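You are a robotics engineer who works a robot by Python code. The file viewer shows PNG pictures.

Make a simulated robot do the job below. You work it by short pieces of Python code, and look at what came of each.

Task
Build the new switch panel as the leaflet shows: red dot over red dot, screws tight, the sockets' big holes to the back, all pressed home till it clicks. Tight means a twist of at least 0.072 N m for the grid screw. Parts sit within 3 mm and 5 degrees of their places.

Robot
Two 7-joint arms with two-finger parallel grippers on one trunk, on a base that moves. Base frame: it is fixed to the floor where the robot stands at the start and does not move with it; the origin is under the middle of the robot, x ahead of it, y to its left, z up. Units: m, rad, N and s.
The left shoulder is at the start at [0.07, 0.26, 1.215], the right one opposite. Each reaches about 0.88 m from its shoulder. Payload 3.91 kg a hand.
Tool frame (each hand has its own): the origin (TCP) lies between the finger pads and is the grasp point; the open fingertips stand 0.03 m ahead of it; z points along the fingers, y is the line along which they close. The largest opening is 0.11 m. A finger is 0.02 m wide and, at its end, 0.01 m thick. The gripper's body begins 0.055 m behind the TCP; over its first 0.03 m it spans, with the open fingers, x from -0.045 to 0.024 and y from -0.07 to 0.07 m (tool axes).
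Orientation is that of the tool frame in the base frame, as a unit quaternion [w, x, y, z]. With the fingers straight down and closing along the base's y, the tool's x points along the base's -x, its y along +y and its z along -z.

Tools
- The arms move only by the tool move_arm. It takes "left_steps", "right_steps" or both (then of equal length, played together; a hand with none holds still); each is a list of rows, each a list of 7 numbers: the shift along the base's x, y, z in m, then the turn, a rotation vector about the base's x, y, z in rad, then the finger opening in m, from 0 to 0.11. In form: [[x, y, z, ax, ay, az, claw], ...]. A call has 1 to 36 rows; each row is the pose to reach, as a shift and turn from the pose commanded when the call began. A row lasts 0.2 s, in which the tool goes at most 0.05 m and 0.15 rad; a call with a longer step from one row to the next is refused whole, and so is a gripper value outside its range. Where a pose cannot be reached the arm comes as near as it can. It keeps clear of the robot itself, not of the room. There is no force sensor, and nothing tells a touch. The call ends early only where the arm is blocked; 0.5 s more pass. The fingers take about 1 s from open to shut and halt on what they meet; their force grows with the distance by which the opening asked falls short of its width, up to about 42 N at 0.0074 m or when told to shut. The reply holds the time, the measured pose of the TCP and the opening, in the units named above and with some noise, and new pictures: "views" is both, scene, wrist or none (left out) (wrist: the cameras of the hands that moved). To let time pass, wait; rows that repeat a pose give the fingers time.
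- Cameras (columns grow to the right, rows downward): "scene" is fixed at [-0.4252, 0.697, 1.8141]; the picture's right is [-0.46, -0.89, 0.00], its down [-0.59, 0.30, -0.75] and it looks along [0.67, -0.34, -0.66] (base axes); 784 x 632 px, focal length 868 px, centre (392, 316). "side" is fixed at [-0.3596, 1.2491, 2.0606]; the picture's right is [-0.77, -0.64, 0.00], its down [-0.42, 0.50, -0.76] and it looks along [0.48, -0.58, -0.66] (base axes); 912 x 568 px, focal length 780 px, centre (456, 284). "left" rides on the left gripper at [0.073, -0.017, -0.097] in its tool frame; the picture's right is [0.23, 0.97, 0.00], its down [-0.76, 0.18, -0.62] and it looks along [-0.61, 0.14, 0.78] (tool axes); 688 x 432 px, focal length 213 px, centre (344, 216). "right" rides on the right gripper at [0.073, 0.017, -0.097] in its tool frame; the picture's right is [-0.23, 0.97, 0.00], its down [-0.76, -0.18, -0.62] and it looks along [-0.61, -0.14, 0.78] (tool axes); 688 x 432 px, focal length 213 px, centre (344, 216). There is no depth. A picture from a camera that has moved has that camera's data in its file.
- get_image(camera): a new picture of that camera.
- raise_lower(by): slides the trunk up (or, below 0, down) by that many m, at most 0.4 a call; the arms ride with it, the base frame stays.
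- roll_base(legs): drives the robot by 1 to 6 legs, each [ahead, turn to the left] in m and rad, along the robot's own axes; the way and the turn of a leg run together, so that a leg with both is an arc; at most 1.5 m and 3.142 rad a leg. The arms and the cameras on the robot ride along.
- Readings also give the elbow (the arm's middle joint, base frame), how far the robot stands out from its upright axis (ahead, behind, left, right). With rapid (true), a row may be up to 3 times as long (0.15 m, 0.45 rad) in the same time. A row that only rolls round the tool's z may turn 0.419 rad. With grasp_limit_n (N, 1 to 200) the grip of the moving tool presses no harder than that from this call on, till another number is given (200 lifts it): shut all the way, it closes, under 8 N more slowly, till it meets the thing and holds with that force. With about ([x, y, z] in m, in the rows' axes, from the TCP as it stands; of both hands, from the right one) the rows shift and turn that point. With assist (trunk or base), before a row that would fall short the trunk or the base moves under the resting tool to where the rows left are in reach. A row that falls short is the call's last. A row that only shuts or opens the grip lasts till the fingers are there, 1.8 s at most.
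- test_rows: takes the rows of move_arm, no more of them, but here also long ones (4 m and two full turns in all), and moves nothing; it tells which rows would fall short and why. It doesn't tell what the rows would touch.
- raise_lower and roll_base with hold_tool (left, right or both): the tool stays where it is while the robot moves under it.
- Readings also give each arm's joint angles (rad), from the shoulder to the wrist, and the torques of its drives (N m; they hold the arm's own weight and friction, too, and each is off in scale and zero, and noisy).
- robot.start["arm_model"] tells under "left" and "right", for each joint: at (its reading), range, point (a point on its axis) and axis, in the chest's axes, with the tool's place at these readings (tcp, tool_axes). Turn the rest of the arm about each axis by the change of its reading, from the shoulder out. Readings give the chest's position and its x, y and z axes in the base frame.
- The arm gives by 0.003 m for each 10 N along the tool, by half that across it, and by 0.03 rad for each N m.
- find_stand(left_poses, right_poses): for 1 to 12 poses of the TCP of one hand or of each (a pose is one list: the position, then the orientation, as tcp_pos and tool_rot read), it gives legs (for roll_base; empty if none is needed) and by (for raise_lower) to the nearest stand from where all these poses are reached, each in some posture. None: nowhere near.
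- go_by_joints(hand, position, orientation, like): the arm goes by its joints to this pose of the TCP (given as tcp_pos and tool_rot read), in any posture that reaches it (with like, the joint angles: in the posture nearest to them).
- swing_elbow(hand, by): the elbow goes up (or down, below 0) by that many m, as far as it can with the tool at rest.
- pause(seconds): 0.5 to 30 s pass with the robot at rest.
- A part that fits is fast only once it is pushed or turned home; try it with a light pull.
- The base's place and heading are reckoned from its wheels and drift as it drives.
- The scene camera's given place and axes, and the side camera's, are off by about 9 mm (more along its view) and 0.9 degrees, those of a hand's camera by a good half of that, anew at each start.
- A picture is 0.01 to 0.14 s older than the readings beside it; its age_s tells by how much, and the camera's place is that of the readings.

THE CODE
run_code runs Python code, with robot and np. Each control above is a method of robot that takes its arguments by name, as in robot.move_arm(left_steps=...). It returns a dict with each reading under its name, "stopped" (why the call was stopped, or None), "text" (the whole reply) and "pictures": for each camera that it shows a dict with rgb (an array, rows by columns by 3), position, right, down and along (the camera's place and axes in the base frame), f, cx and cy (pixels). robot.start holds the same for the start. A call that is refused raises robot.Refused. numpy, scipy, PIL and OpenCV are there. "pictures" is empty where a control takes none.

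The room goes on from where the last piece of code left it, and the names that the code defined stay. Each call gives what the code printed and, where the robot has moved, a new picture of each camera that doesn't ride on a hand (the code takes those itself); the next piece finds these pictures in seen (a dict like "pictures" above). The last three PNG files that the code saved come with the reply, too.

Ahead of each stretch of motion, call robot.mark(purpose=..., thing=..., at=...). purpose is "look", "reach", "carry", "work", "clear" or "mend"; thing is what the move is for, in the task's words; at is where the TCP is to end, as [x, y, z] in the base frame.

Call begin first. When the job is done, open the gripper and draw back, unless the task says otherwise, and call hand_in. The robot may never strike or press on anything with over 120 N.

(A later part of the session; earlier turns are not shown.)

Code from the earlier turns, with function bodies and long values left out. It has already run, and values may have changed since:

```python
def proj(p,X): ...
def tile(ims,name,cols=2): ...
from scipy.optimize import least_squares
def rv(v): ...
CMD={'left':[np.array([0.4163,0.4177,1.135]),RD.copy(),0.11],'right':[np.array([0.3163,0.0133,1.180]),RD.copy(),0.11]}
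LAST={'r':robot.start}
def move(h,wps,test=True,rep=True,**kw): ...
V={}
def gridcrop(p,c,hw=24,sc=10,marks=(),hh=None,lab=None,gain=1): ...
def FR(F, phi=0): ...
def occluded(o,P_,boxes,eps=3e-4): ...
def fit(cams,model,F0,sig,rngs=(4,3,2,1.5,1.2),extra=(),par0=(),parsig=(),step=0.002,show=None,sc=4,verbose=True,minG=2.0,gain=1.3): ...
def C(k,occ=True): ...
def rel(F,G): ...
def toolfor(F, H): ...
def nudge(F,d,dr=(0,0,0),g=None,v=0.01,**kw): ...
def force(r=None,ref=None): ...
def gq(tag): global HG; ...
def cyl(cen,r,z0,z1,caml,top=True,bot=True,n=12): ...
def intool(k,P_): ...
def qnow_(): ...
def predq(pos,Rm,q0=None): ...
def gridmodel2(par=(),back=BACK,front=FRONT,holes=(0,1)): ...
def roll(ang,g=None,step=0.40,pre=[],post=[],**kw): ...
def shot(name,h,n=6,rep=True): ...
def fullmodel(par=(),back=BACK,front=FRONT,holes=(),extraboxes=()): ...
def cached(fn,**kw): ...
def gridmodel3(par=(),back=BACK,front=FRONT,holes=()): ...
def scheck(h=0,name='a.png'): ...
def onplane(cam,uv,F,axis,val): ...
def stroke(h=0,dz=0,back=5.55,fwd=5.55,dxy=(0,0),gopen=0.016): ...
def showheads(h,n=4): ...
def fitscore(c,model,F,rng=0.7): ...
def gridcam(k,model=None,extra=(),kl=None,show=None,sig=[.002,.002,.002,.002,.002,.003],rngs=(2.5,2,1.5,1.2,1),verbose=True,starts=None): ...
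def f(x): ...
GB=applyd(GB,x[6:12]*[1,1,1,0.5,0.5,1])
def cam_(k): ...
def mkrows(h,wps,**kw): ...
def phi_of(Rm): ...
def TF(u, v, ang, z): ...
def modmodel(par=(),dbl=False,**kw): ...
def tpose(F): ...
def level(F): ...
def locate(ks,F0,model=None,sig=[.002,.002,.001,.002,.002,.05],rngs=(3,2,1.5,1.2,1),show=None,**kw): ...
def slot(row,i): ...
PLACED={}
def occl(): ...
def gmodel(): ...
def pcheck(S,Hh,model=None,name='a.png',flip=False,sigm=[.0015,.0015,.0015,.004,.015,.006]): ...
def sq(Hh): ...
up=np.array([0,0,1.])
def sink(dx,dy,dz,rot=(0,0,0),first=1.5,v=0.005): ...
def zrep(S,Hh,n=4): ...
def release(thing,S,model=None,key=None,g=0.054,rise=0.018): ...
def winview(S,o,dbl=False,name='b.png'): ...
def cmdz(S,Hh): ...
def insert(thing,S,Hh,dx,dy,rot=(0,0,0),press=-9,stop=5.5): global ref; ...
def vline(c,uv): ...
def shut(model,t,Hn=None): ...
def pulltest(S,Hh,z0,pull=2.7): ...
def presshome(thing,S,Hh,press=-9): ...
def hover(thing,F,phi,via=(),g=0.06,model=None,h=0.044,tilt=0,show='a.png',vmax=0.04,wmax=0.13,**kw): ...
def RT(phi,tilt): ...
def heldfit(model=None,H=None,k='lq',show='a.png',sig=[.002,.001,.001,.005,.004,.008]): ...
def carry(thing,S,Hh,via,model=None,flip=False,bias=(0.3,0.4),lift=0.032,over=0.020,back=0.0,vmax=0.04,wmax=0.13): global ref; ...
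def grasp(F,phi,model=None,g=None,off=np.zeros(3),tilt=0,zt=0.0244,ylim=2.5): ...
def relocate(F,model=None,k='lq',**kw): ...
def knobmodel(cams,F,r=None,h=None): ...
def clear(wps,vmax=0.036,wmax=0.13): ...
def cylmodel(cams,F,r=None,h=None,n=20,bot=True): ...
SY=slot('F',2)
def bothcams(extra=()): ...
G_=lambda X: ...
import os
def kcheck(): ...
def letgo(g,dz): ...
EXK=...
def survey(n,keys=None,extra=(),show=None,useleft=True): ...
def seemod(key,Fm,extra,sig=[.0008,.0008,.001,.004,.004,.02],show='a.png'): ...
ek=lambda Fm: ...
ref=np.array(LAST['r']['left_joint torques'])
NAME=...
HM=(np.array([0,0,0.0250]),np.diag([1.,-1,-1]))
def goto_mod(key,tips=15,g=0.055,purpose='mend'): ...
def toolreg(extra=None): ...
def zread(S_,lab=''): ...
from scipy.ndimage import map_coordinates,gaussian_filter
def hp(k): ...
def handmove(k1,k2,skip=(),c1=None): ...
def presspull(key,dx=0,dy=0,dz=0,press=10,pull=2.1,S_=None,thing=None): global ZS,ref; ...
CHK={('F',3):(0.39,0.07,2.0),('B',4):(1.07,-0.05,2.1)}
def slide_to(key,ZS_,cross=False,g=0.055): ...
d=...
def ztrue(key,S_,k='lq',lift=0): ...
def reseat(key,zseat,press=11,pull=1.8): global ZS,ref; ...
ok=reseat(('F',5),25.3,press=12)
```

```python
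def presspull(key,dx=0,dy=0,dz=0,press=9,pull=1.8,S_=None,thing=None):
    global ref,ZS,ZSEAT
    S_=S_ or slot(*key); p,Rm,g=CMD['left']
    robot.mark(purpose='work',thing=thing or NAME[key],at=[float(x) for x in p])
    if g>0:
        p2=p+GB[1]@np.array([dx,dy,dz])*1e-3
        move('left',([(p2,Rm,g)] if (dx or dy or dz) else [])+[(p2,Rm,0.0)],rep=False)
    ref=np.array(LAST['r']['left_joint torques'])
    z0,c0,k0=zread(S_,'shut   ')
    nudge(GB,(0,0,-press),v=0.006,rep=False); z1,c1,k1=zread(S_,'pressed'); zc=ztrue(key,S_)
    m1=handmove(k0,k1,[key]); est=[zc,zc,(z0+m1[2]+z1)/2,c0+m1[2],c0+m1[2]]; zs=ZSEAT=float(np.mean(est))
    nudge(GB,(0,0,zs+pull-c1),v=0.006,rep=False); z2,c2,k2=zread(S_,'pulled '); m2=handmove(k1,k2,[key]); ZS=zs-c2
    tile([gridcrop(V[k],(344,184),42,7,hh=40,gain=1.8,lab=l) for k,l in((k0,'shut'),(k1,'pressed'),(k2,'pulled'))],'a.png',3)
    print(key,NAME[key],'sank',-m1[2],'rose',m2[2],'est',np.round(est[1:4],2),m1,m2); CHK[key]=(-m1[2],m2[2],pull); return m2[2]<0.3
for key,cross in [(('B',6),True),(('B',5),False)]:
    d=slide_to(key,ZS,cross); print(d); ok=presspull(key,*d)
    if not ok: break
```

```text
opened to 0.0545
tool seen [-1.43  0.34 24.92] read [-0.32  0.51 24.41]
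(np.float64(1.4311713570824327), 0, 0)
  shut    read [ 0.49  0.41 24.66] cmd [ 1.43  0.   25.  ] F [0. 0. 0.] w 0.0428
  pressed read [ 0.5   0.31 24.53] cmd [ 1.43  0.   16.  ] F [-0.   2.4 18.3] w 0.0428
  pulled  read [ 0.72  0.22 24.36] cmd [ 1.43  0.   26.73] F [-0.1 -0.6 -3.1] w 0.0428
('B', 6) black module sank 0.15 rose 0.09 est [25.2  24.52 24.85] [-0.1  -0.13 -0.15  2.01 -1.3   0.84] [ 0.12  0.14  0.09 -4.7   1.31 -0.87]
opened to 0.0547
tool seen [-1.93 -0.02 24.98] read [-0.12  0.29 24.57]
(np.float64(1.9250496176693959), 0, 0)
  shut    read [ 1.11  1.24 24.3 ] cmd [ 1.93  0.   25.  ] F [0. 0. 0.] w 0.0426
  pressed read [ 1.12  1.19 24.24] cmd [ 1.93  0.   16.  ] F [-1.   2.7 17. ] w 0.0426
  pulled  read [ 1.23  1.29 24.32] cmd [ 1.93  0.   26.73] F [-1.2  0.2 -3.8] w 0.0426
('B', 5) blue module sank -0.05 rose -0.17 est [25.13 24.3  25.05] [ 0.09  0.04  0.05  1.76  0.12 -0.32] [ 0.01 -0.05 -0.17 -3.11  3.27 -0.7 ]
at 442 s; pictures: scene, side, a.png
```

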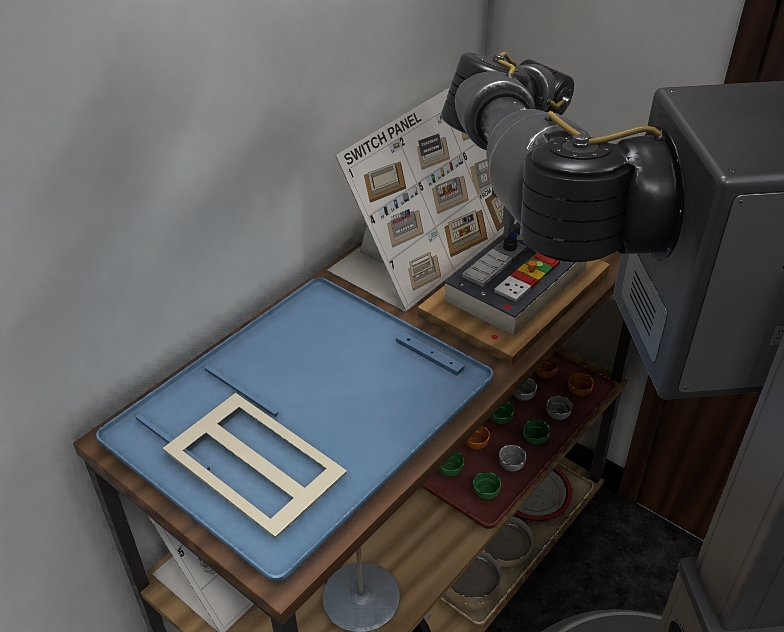

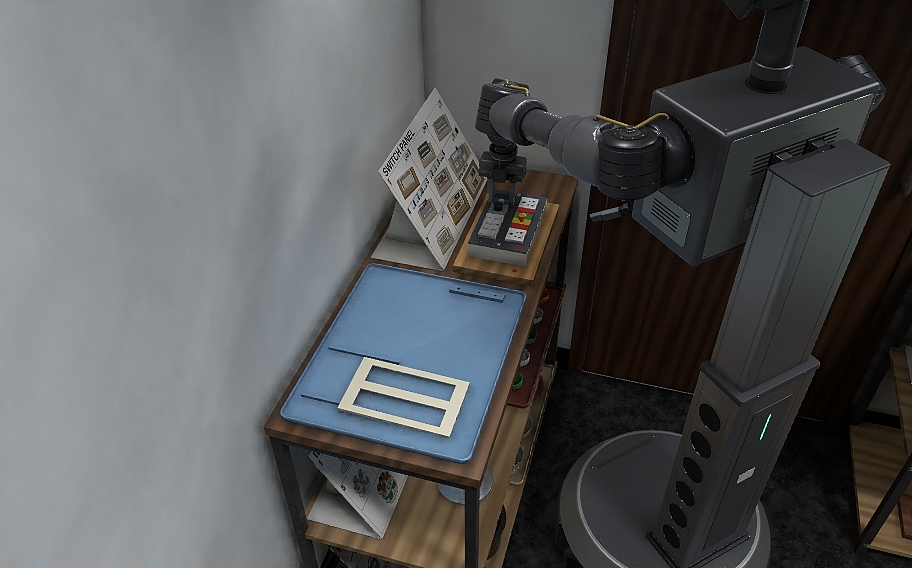

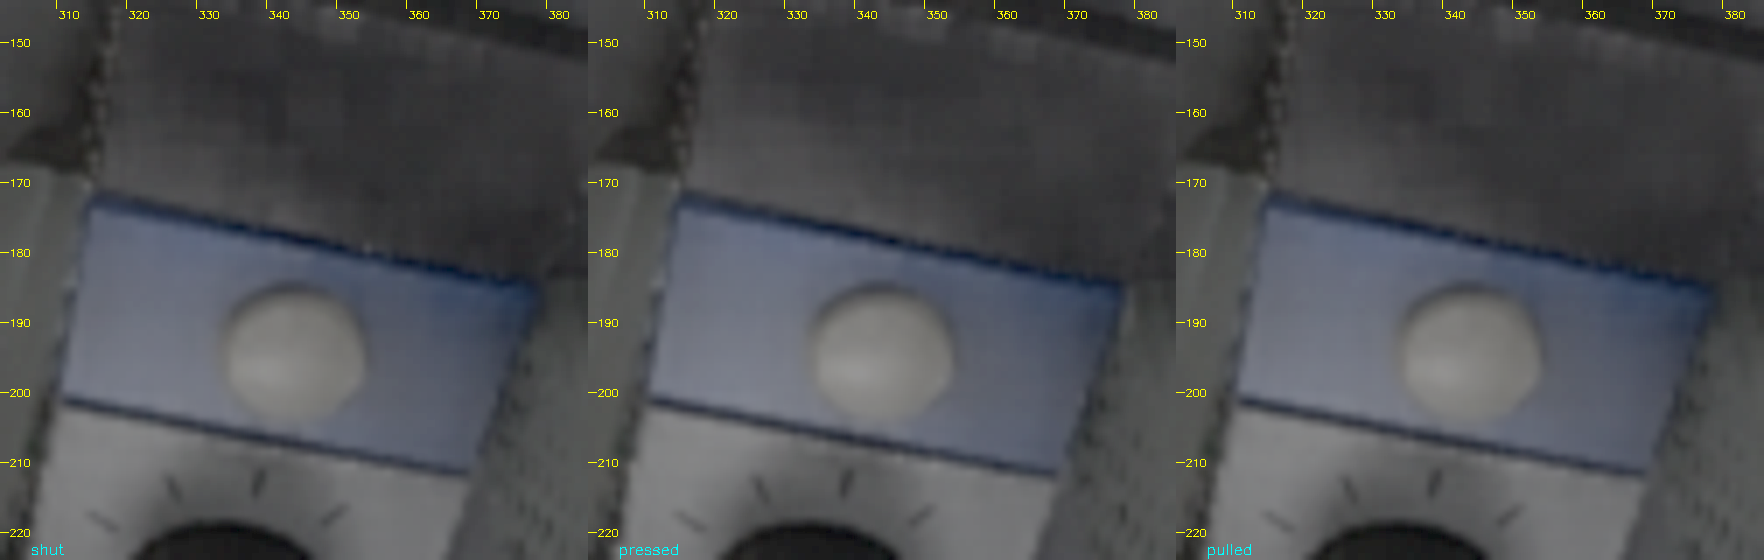

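```python
def slide_to(key,ZS_,cross=False,g=0.055):
    S_=slot(*key); pg,Rg=toolfor(S_,HM)
    robot.mark(purpose='clear',thing='module',at=[float(x) for x in CMD['left'][0]])
    letgo(g,ZS_-0.5); p,Rm,_=CMD['left']
    robot.mark(purpose='reach',thing=NAME[key],at=[float(x) for x in pg])
    if cross:
        wps=[(p+0.012*up,Rm,g,0.012),((p+pg)/2+0.017*up,Rg,g,0.034),(pg+0.012*up,Rg,g,0.034),(pg,Rg,g,0.008)]
    else:
        wps=[((p+pg)/2+0.003*up,Rg,g,0.024),(pg,Rg,g,0.018)]
    move('left',wps,rep=False); shot('lq','left',8,rep=False)
    cl=toolreg(); t=GB[1].T@(cl['tool'][0]-S_[0])*1e3; t2=GB[1].T@(C('lq')['tool'][0]-S_[0])*1e3; print('tool seen',np.round(t,2),'read',np.round(t2,2))
    t[2]=(t[2]-(0.5 if key[0]=='F' else -0.3))*0.67+0.33*t2[2]; t[0]=(t[0]+0.4+t2[0])/2
    dx=-t[0] if abs(t[0])>1.3 else 0; dy=-t[1] if abs(t[1])>1.3 else 0; dz=25-t[2] if not 23.2<t[2]<26.3 else 0
    assert abs(t[0])<4 and abs(t[1])<3.5 and 21<t[2]<29
    return dx,dy,dz
for key in [('B',3),('B',2)]:
    d=slide_to(key,ZS); print(d); ok=presspull(key,*d)
    if not ok: break
```

```text
opened to 0.055
tool seen [ 0.    0.19 24.12] read [ 0.4   0.68 24.53]
(0, 0, 0)
  shut    read [ 0.69  0.95 24.77] cmd [ 0.  0. 25.] F [0. 0. 0.] w 0.0428
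  pressed read [ 0.69  0.95 24.63] cmd [ 0.  0. 16.] F [-1.5  1.2 14.9] w 0.0428
  pulled  read [ 0.57  0.93 24.66] cmd [ 0.    0.   26.29] F [ 1.7 -1.3 -3.9] w 0.0428
('B', 3) white switch sank 0.13 rose 0.05 est [24.04 24.63 24.87] [-0.01  0.01 -0.13 -1.71 -1.71 -0.15] [-0.03 -0.03  0.05  0.49 -0.18  0.19]
opened to 0.0548
tool seen [-0.79 -0.68 24.58] read [-0.64  0.22 24.41]
(0, 0, 0)
  shut    read [-0.46  0.44 24.3 ] cmd [ 0.  0. 25.] F [0. 0. 0.] w 0.0427
  pressed read [ 0.7   0.21 24.25] cmd [ 0.  0. 16.] F [-1.9  1.7 15.8] w 0.0427
  pulled  read [ 0.69  0.29 24.23] cmd [ 0.    0.   26.13] F [ 2.2 -1.7 -5.1] w 0.0427
('B', 2) white switch sank 0.48 rose 0.0 est [24.3  24.04 24.52] [ 0.01  0.01 -0.48  0.98 -0.76  0.45] [-0.02  0.04  0.   -2.55  0.3   0.03]
at 452 s; pictures: scene, side, a.png
```

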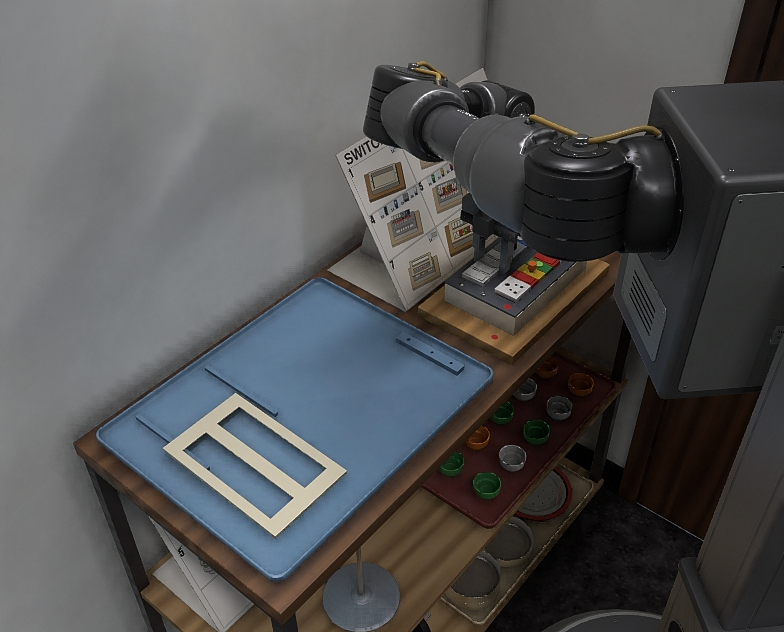

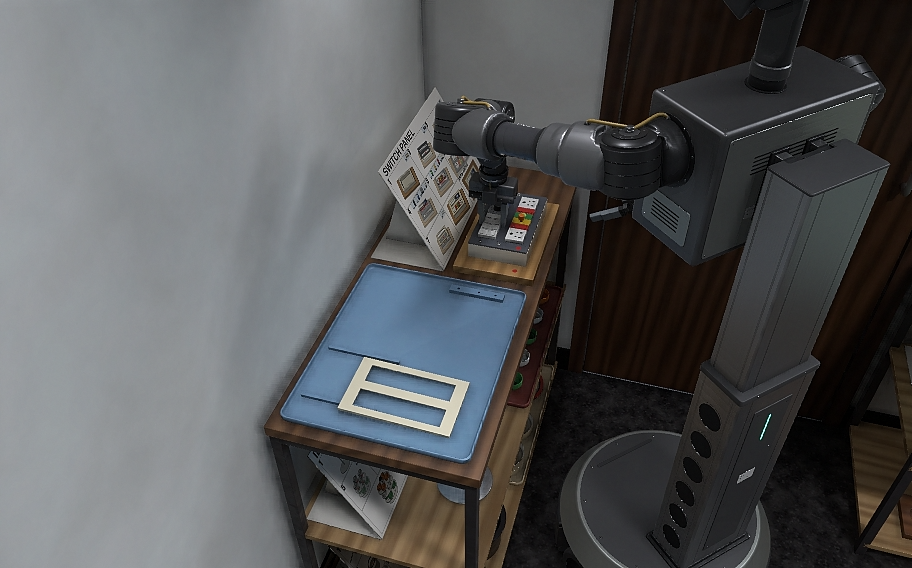

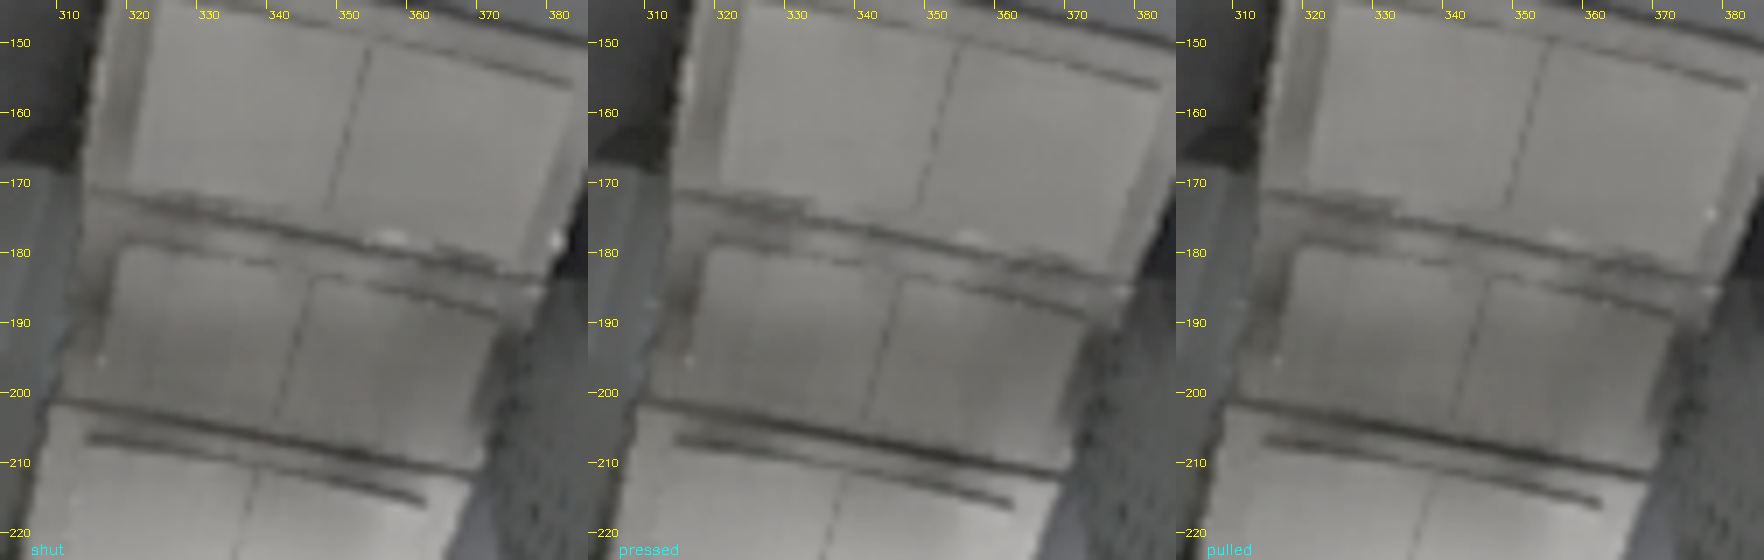

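```python
for key in [('B',1),('B',0)]:
    d=slide_to(key,ZS); print(d); ok=presspull(key,*d)
    if not ok: break
```

```text
opened to 0.0549
tool seen [-0.06 -1.28 23.98] read [-0.11  0.09 24.66]
(0, 0, 0)
  shut    read [ 0.47 -0.07 24.6 ] cmd [ 0.  0. 25.] F [0. 0. 0.] w 0.043
  pressed read [ 0.22 -0.36 24.23] cmd [ 0.  0. 16.] F [-1.2  2.6 19.3] w 0.043
  pulled  read [-0.23  0.01 24.41] cmd [ 0.    0.   26.03] F [-1.7 -2.2 -4. ] w 0.043
('B', 1) white switch sank 0.54 rose 0.03 est [24.05 24.14 24.46] [ 0.    0.05 -0.54  0.38 -0.36  0.56] [ 0.01  0.08  0.03 -3.51  1.42 -0.39]
opened to 0.0547
tool seen [-0.19 -0.31 25.  ] read [ 1.04  0.85 24.41]
(0, 0, 0)
  shut    read [ 0.06  1.32 24.6 ] cmd [ 0.  0. 25.] F [0. 0. 0.] w 0.0426
  pressed read [ 0.15  0.88 24.24] cmd [ 0.  0. 16.] F [-1.8  1.8 17.3] w 0.0426
  pulled  read [ 0.31  0.32 24.46] cmd [ 0.   0.  26.4] F [ 1.2 -0.3 -0.2] w 0.0426
('B', 0) white switch sank 0.48 rose 0.16 est [24.89 24.18 24.52] [-0.   -0.21 -0.48  7.75 -0.78  0.03] [-0.01  0.03  0.16 -2.79  0.69 -0.07]
at 461 s; pictures: scene, side, a.png
```

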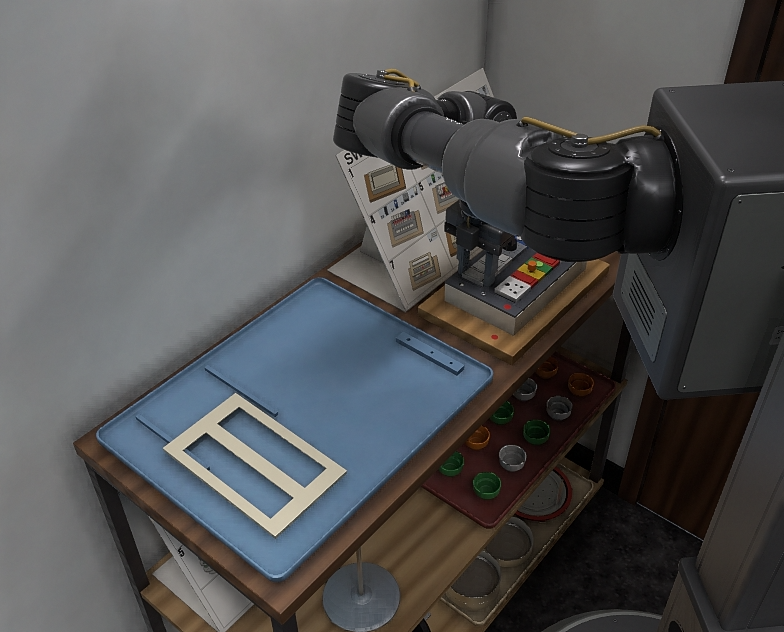

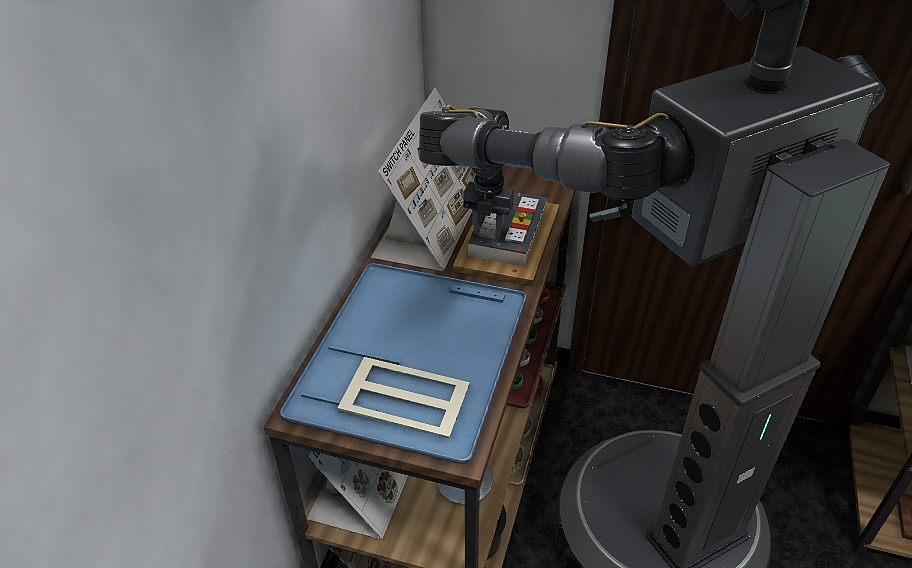

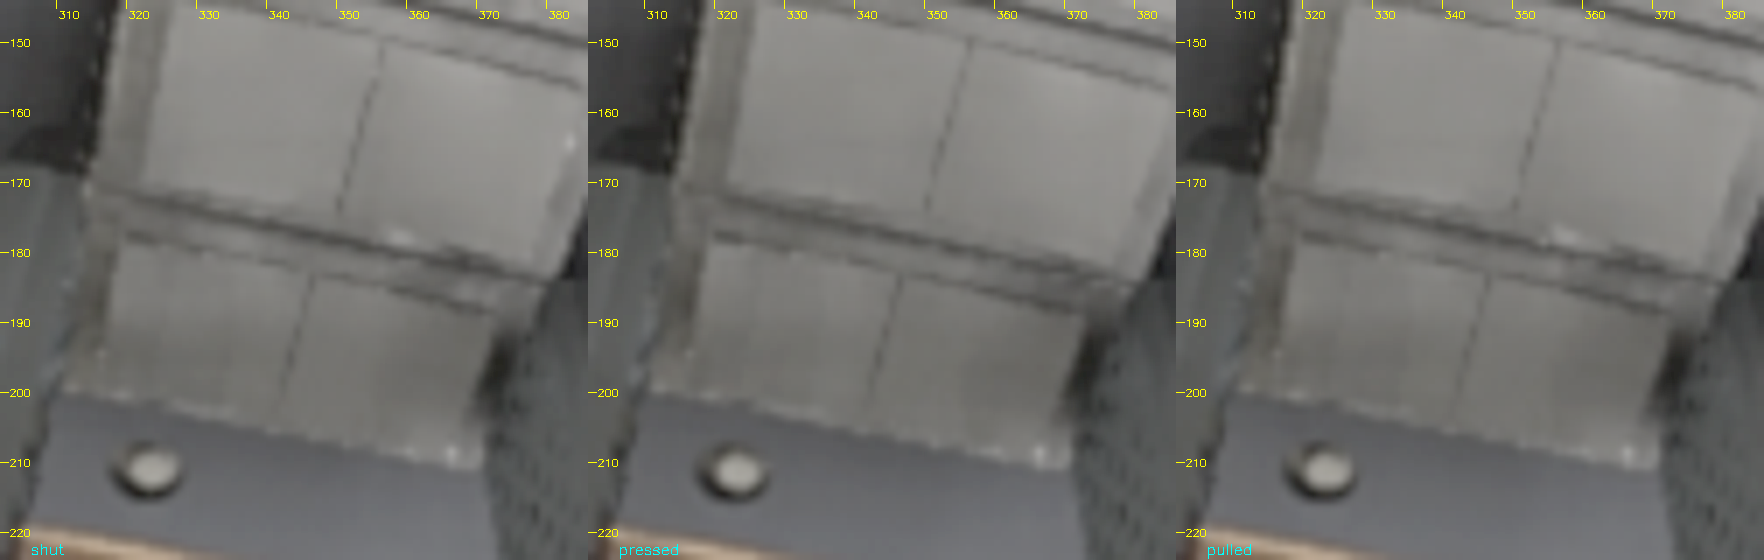

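```python
key=('F',0); d=slide_to(key,ZS,True); print(d); ok=presspull(key,*d,press=12.5); print(ok)
```

```text
opened to 0.0549
tool seen [-0.82  0.39 24.6 ] read [-0.93  1.21 25.09]
(0, 0, 0)
  shut    read [-0.81  1.29 24.51] cmd [-0. -0. 25.] F [0. 0. 0.] w 0.0427
  pressed read [-0.88  1.02 23.22] cmd [-0.  -0.  12.5] F [ 0.3  5.7 23.7] w 0.0427
  pulled  read [-0.87  0.98 23.2 ] cmd [-0.  -0.  25.2] F [ 1.5  0.7 -3.6] w 0.0427
('F', 0) socket sank 1.15 rose 0.04 est [23.   23.29 23.85] [-0.29 -0.36 -1.15  0.49 -0.51  0.32] [-0.   -0.    0.04 -0.88  0.81 -0.1 ]
True
at 467 s; pictures: scene, side, a.png
```

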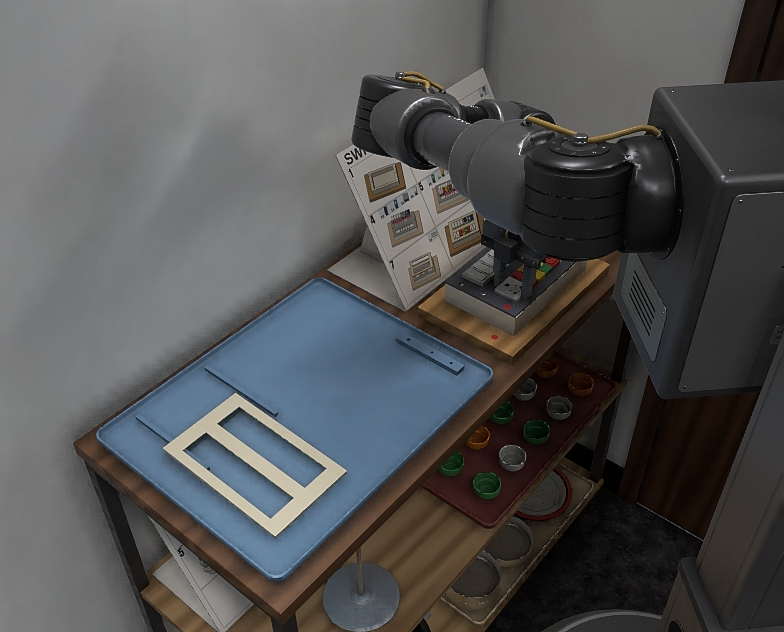

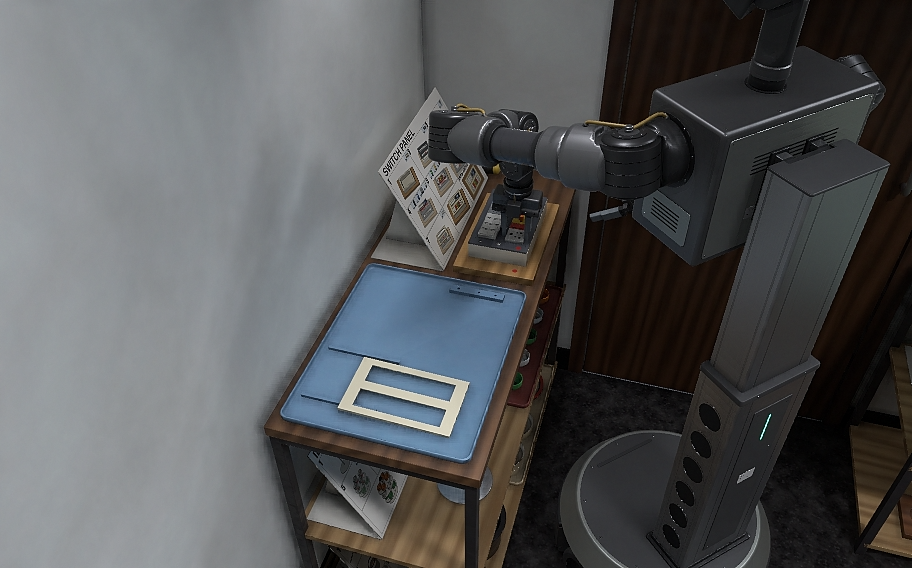

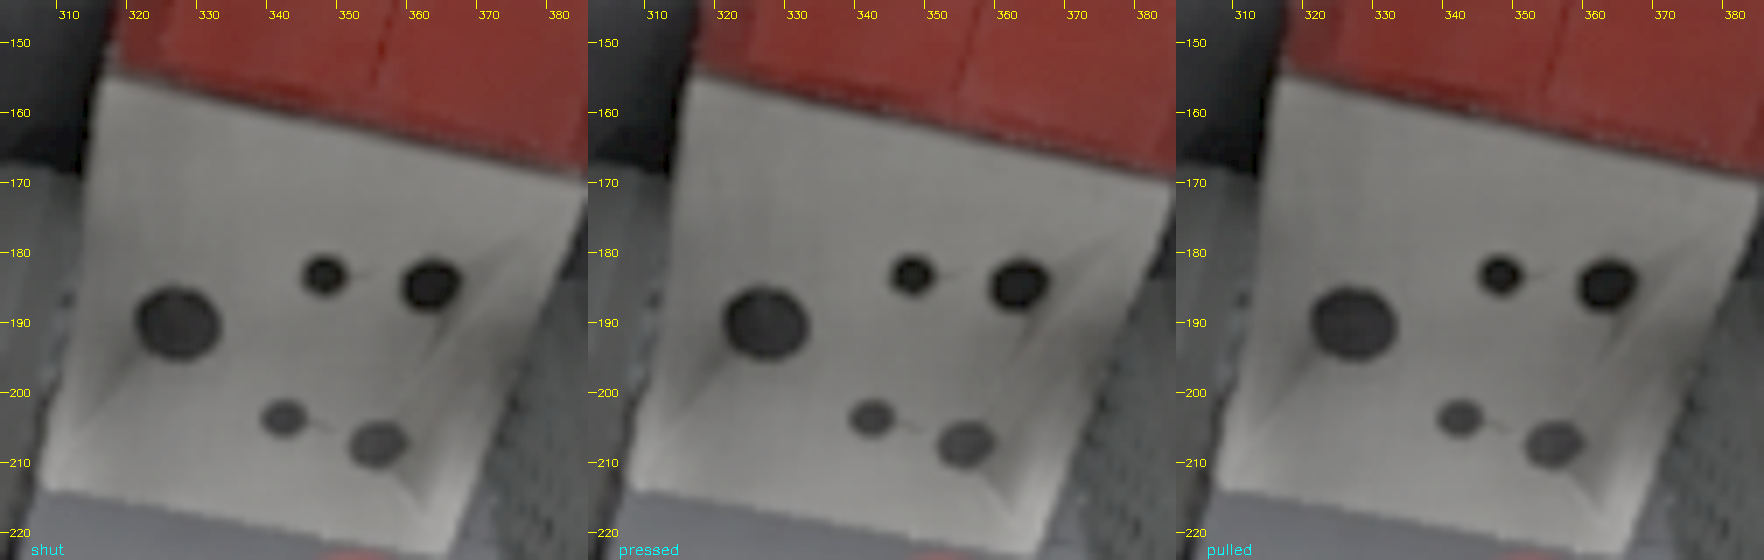

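```python
key=('F',1); d=slide_to(key,ZS); print(d); ok=presspull(key,*d); print(ok)
```

```text
opened to 0.0547
tool seen [-1.06 -1.5  25.45] read [-0.06 -0.69 25.48]
(0, np.float64(1.4963007308459646), 0)
  shut    read [ 0.1   0.98 25.4 ] cmd [ 0.   1.5 25. ] F [0. 0. 0.] w 0.0427
  pressed read [-0.58  0.54 25.61] cmd [ 0.   1.5 16. ] F [ 0.6  2.2 17.7] w 0.0427
  pulled  read [-0.75  0.63 26.03] cmd [ 0.    1.5  26.92] F [-1.   1.8 -2.6] w 0.0427
('F', 1) red switch sank 0.13 rose 0.04 est [25.2  25.44 24.87] [-0.04 -0.04 -0.13  3.5  -2.49  0.29] [ 0.07  0.06  0.04 -2.43  4.23  0.32]
True
at 471 s; pictures: scene, side, a.png
```

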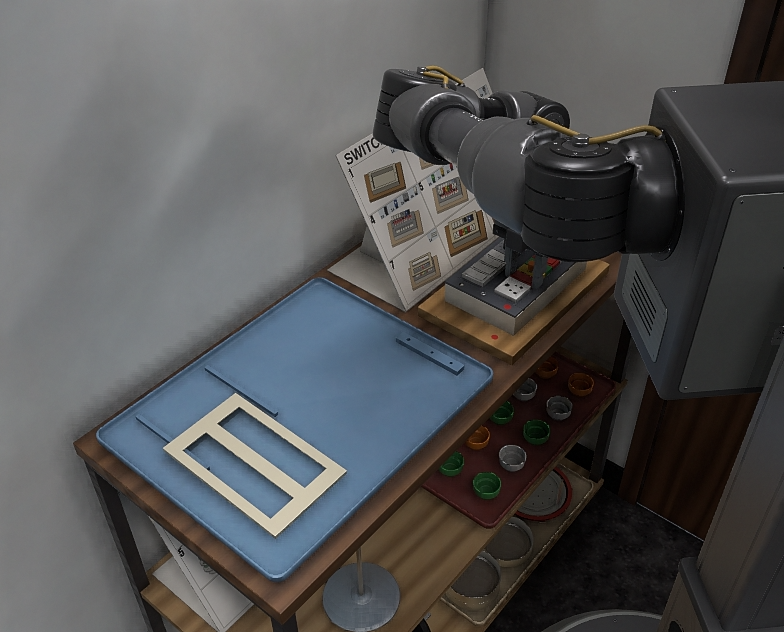

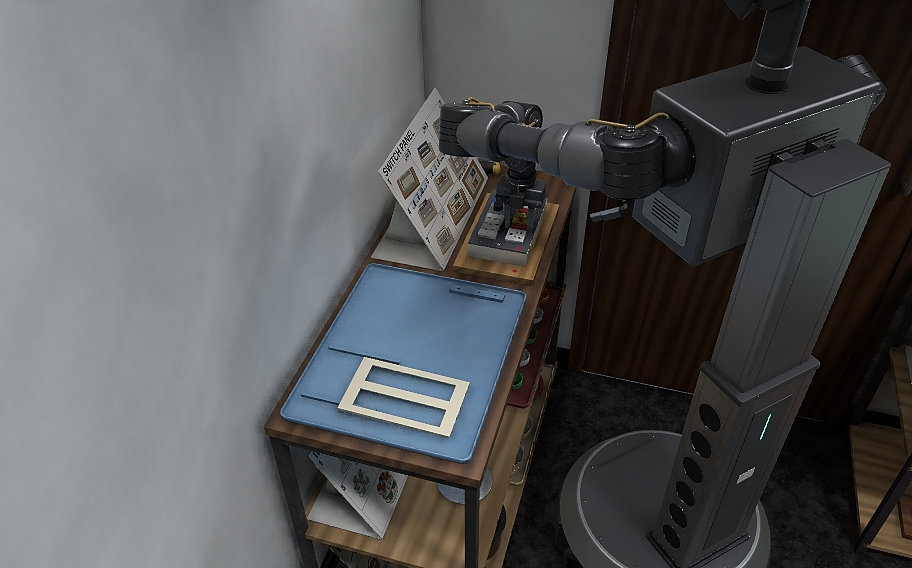

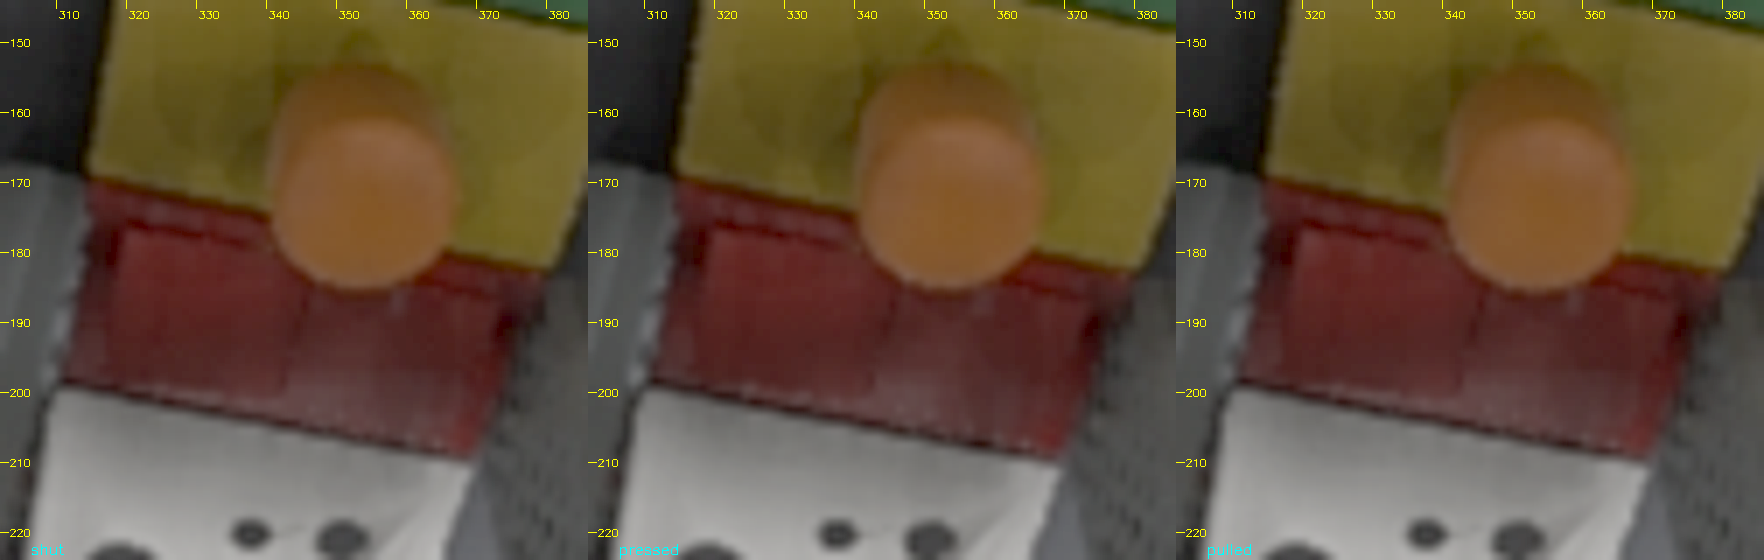

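```python
def handmove2(k1,k2,key,present):
    c=C(k1); xs,ys=np.meshgrid(np.arange(-.119,.119,.0008),np.arange(-.074,.074,.0008))
    P_=np.stack([xs.ravel(),ys.ravel(),0*xs.ravel()],1)@GB[1].T+GB[0]; uv=proj(c,P_)
    big=lambda B,e:[(F,np.array(lo)-e,np.array(hi)+e) for F,lo,hi in B]
    mb=[(PLACED[k][0],*PLACED[k][1]()[1][0]) for k in present+[key]]
    ok=(uv[:,0]>5)&(uv[:,0]<683)&(uv[:,1]>5)&(uv[:,1]<427)&((P_-c['position'])@c['along']>0.02)&~occluded(c['position'],P_,big(list(c['occ'])+mb,.003))
    P_=P_[ok]
    for k in present:
        F,m=PLACED[k]; lo,hi=m()[1][0]; xs,ys=np.meshgrid(np.arange(lo[0]+.0005,hi[0],.0008),np.arange(lo[1]-.0015,hi[1]+.0015,.0008))
        Q=np.stack([xs.ravel(),ys.ravel(),0*xs.ravel()],1)@F[1].T+F[0]; u=proj(c,Q)
        o2=(u[:,0]>5)&(u[:,0]<683)&(u[:,1]>5)&(u[:,1]<427)&~occluded(c['position'],Q,big(list(c['occ'])+mb[-1:],.004)); P_=np.r_[P_,Q[o2]]
    A=hp(k1);B=hp(k2); uv=proj(c,P_); a=map_coordinates(A,[uv[:,1]-.5,uv[:,0]-.5],order=1)
    t=c['tool'][0]+c['tool'][1]@np.array([0,0,.027])
    def f(x):
        Q=(P_-t-GB[1]@x[:3]*1e-3)@rv(GB[1]@x[3:]*1e-3)+t; u=proj(c,Q)
        return np.r_[map_coordinates(B,[u[:,1]-.5,u[:,0]-.5],order=1)-a,x[3:]*1e-3]
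    r=least_squares(f,np.zeros(6),jac=lambda x:np.stack([(f(x+d)-f(x-d))/(2*d.sum()) for d in np.diag([.1,.1,.1,.7,.7,.7])],1),loss='soft_l1',f_scale=0.02)
    return np.round(r.x,2)
order=[('B',i) for i in range(7)]+[('F',i) for i in range(6)]
pairs=[(30,31),(37,38),(44,45),(51,52),(60,61),(67,68),(74,75),(86,87),(93,94),(100,101),(107,108),(115,116),(123,124)]
for i,(key,(a,b)) in enumerate(zip(order,pairs)):
    print(key,NAME[key],'old pull',handmove2('lq%d'%a,'lq%d'%b,key,order[:i]),'now',CHK.get(key))
print('W1 28->29',handmove2('lq28','lq29',('B',0),[]),'27->28',handmove2('lq27','lq28',('B',0),[]))
print('sockA 81 vs 86',handmove2('lq81','lq86',('F',0),order[:7]))
```

```text
('B', 0) white switch old pull [ 0.02  0.03  0.1  -1.64  2.4   0.41] now (np.float64(0.48), np.float64(0.16), 1.8)
('B', 1) white switch old pull [-0.    0.06  0.12 -3.3   1.09 -0.46] now (np.float64(0.54), np.float64(0.03), 1.8)
('B', 2) white switch old pull [ 0.01  0.04  0.13 -1.78  1.84 -0.34] now (np.float64(0.48), np.float64(0.0), 1.8)
('B', 3) white switch old pull [ 0.08  0.06  0.1  -4.45  6.91 -1.68] now (np.float64(0.13), np.float64(0.05), 1.8)
('B', 4) regulator old pull [ 0.01 -0.01 -0.   -1.12  0.77 -0.25] now (1.07, -0.05, 2.1)
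('B', 5) blue module old pull [ 0.01  0.    0.04 -0.4   1.5   0.2 ] now (np.float64(-0.05), np.float64(-0.17), 1.8)
('B', 6) black module old pull [ 0.05  0.04  0.06 -3.7   3.04 -0.88] now (np.float64(0.15), np.float64(0.09), 1.8)
('F', 0) socket old pull [ 0.02  0.04 -0.   -1.58  0.89 -0.27] now (np.float64(1.15), np.float64(0.04), 1.8)
('F', 1) red switch old pull [ 0.03  0.04  0.08 -2.31  2.46 -0.22] now (np.float64(0.13), np.float64(0.04), 1.8)
('F', 2) yellow fuse holder old pull [ 0.03  0.03  0.03 -1.54  2.01  0.12] now None
('F', 3) green module old pull [ 0.03  0.05  0.03 -2.25  2.37 -0.05] now (0.39, 0.07, 2.0)
('F', 4) red switch old pull [ 0.05  0.04  0.01 -1.13  3.45  0.12] now (np.float64(0.06), np.float64(0.04), np.float64(2.0483684259958856))
('F', 5) socket old pull [-0.01 -0.01 -0.02 -0.29  0.55 -0.8 ] now ('reseated', np.float64(0.11), 1.8)
W1 28->29 [-0.01 -0.02 -0.07  0.52 -0.85 -0.03] 27->28 [-0.05 -0.21 -2.    0.22 -3.09 -0.31]
sockA 81 vs 86 [-0.02 -0.02  0.02 -0.18 -1.05  0.63]
at 471 s; pictures: none, as the robot has not moved
```

```python
robot.mark(purpose='clear',thing='red switch',at=[float(x) for x in CMD['left'][0]])
letgo(0.055,ZS-0.5); p,Rm,_=CMD['left']
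Rg=FR(GB,0); pg=SY[0]+(0.0186+0.0220)*up+GB[1]@np.array([0.0003,0.0003,0])
robot.mark(purpose='mend',thing='fuse',at=[float(x) for x in pg])
move('left',[(p+0.013*up+GB[1]@np.array([0.004,0,0]),Rg,0.055,0.014),(pg+0.004*up-GB[1]@np.array([0.003,0,0]),Rg,0.04,0.02),(pg,Rg,0.028,0.01)])
shot('lq','left',8); cl=toolreg(); Fz=(SY[0]+0.0186*up,GB[1])
o=fit([cl],cylmodel([cl],Fz),Fz,[.0005,.0005,.0005,.002,.002,1e-4],par0=(0.0072,0.0114),parsig=(.0001,.0003),rngs=(3,2,1.5,1.2,1),step=0.0007,sc=12,gain=1.8)
a,Ra=cl['tool']; print('tool',G_(a),'cap',G_(o['F'][0]),'in tool',np.round(Ra.T@(o['F'][0]-a)*1e3,2))
tile([o['ims'][0],gridcrop(V['lq'],(344,190),44,8,hh=36,gain=1.8)],'a.png',2)
```

```text
opened to 0.0549
left t 472.9 stop None pos [ 0.5119 -0.0458  0.9388] err mm [-0.4  0.3  0.1] rot err mrad [ 2.5 -0.4 -0.4] grip 0.0277 q [1.396, 0.337, -1.817, 1.501, -1.26, -0.143, -1.201]
lq tool-cmd mm [ 0.22 -0.04  0.85] mrad [3.4 0.2 0.9] meas-cam [-1.27  0.64 -1.54]
fit d [ 0.1   0.16 -0.11 -0.01  0.01 -0.  ] sd [0.3  0.12 0.42 2.   2.   0.1 ] par [ 7.19 11.39] n [(49, 56)] mad [0.17]
tool [ 0.6   0.1  41.47] cap [ 0.12  0.17 18.49] in tool [-0.42 -0.01 22.98]
at 473 s; pictures: scene, side, a.png
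```

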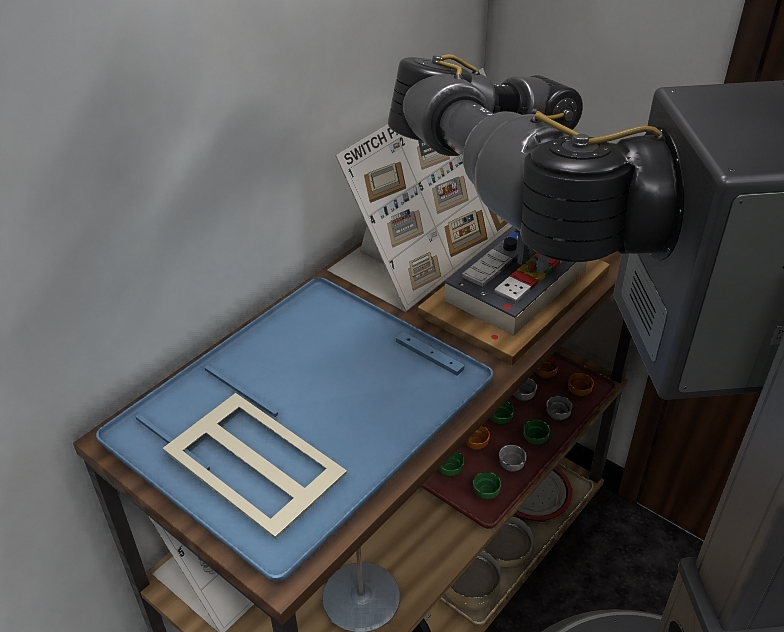

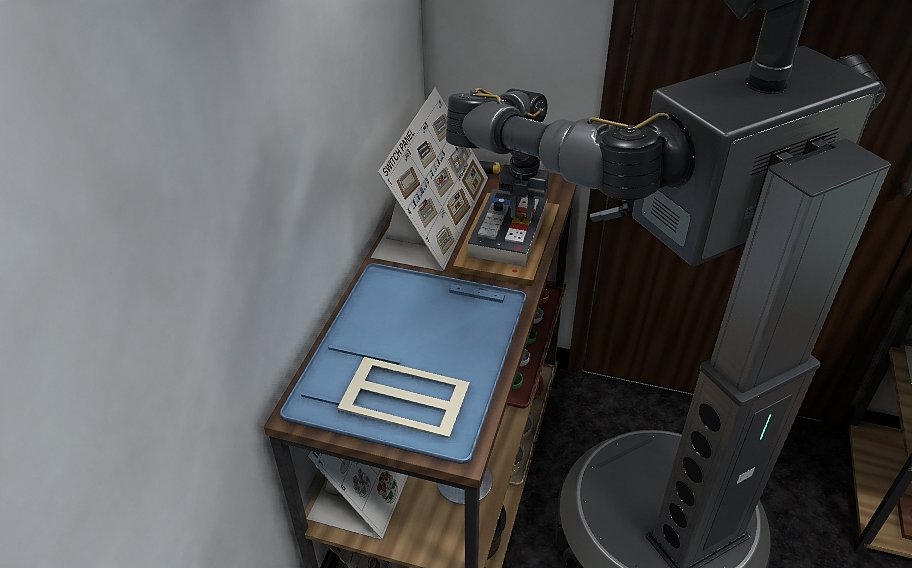

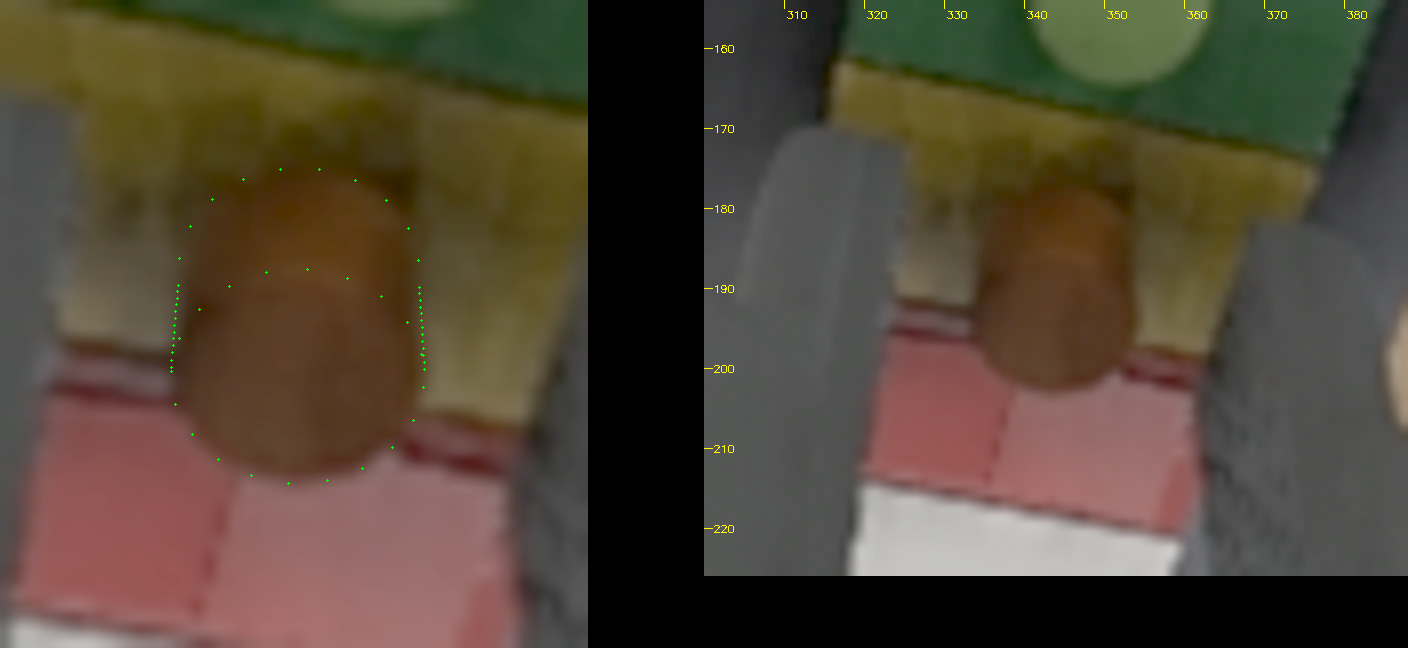

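```python
p,Rm,_=CMD['left']; move('left',[(p,Rm,0.0)],rep=False); ref=np.array(LAST['r']['left_joint torques']); z0,c0,k0=zread(SY,'shut')
nudge(GB,(0,0,14),v=0.006,rep=False); z1,c1,k1=zread(SY,'lifted'); shot('rq','right',8)
cl,cr=bothcams(extra=EXK); os.remove('b.png'); os.remove('c.png')
a,Ra=cl['tool']; TIP=np.array([-0.0004,0,0.0230+0.0288]); print('tool',G_(a),'tip',G_(a+Ra@TIP))
tile([gridcrop(V['lq'],(345,173),14,28,[proj(cl,SY[0]),proj(cl,a+Ra@TIP)],gain=1.8),gridcrop(V['rq'],proj(cr,SY[0])-[0,5],14,28,[proj(cr,SY[0]),proj(cr,a+Ra@TIP)],gain=1.8)],'a.png',2)
```

```text
shut read [ 0.86  0.2  41.44] cmd [ 0.34  0.31 40.6 ] F [0. 0. 0.] w 0.0126
  lifted read [ 0.9   0.15 55.26] cmd [ 0.34  0.31 54.6 ] F [ 0.7  0.3 -0.9] w 0.0126
lq grid seen at [ 0.54  0.28  0.15 -1.7  -0.59  1.96] score 516
rq grid seen at [-2.03 -0.01 -0.28 -0.04  1.57 -1.26] score 765
tool [ 0.32 -0.21 55.06] tip [-0.22 -0.03  3.26]
at 475 s; pictures: scene, side, a.png
```

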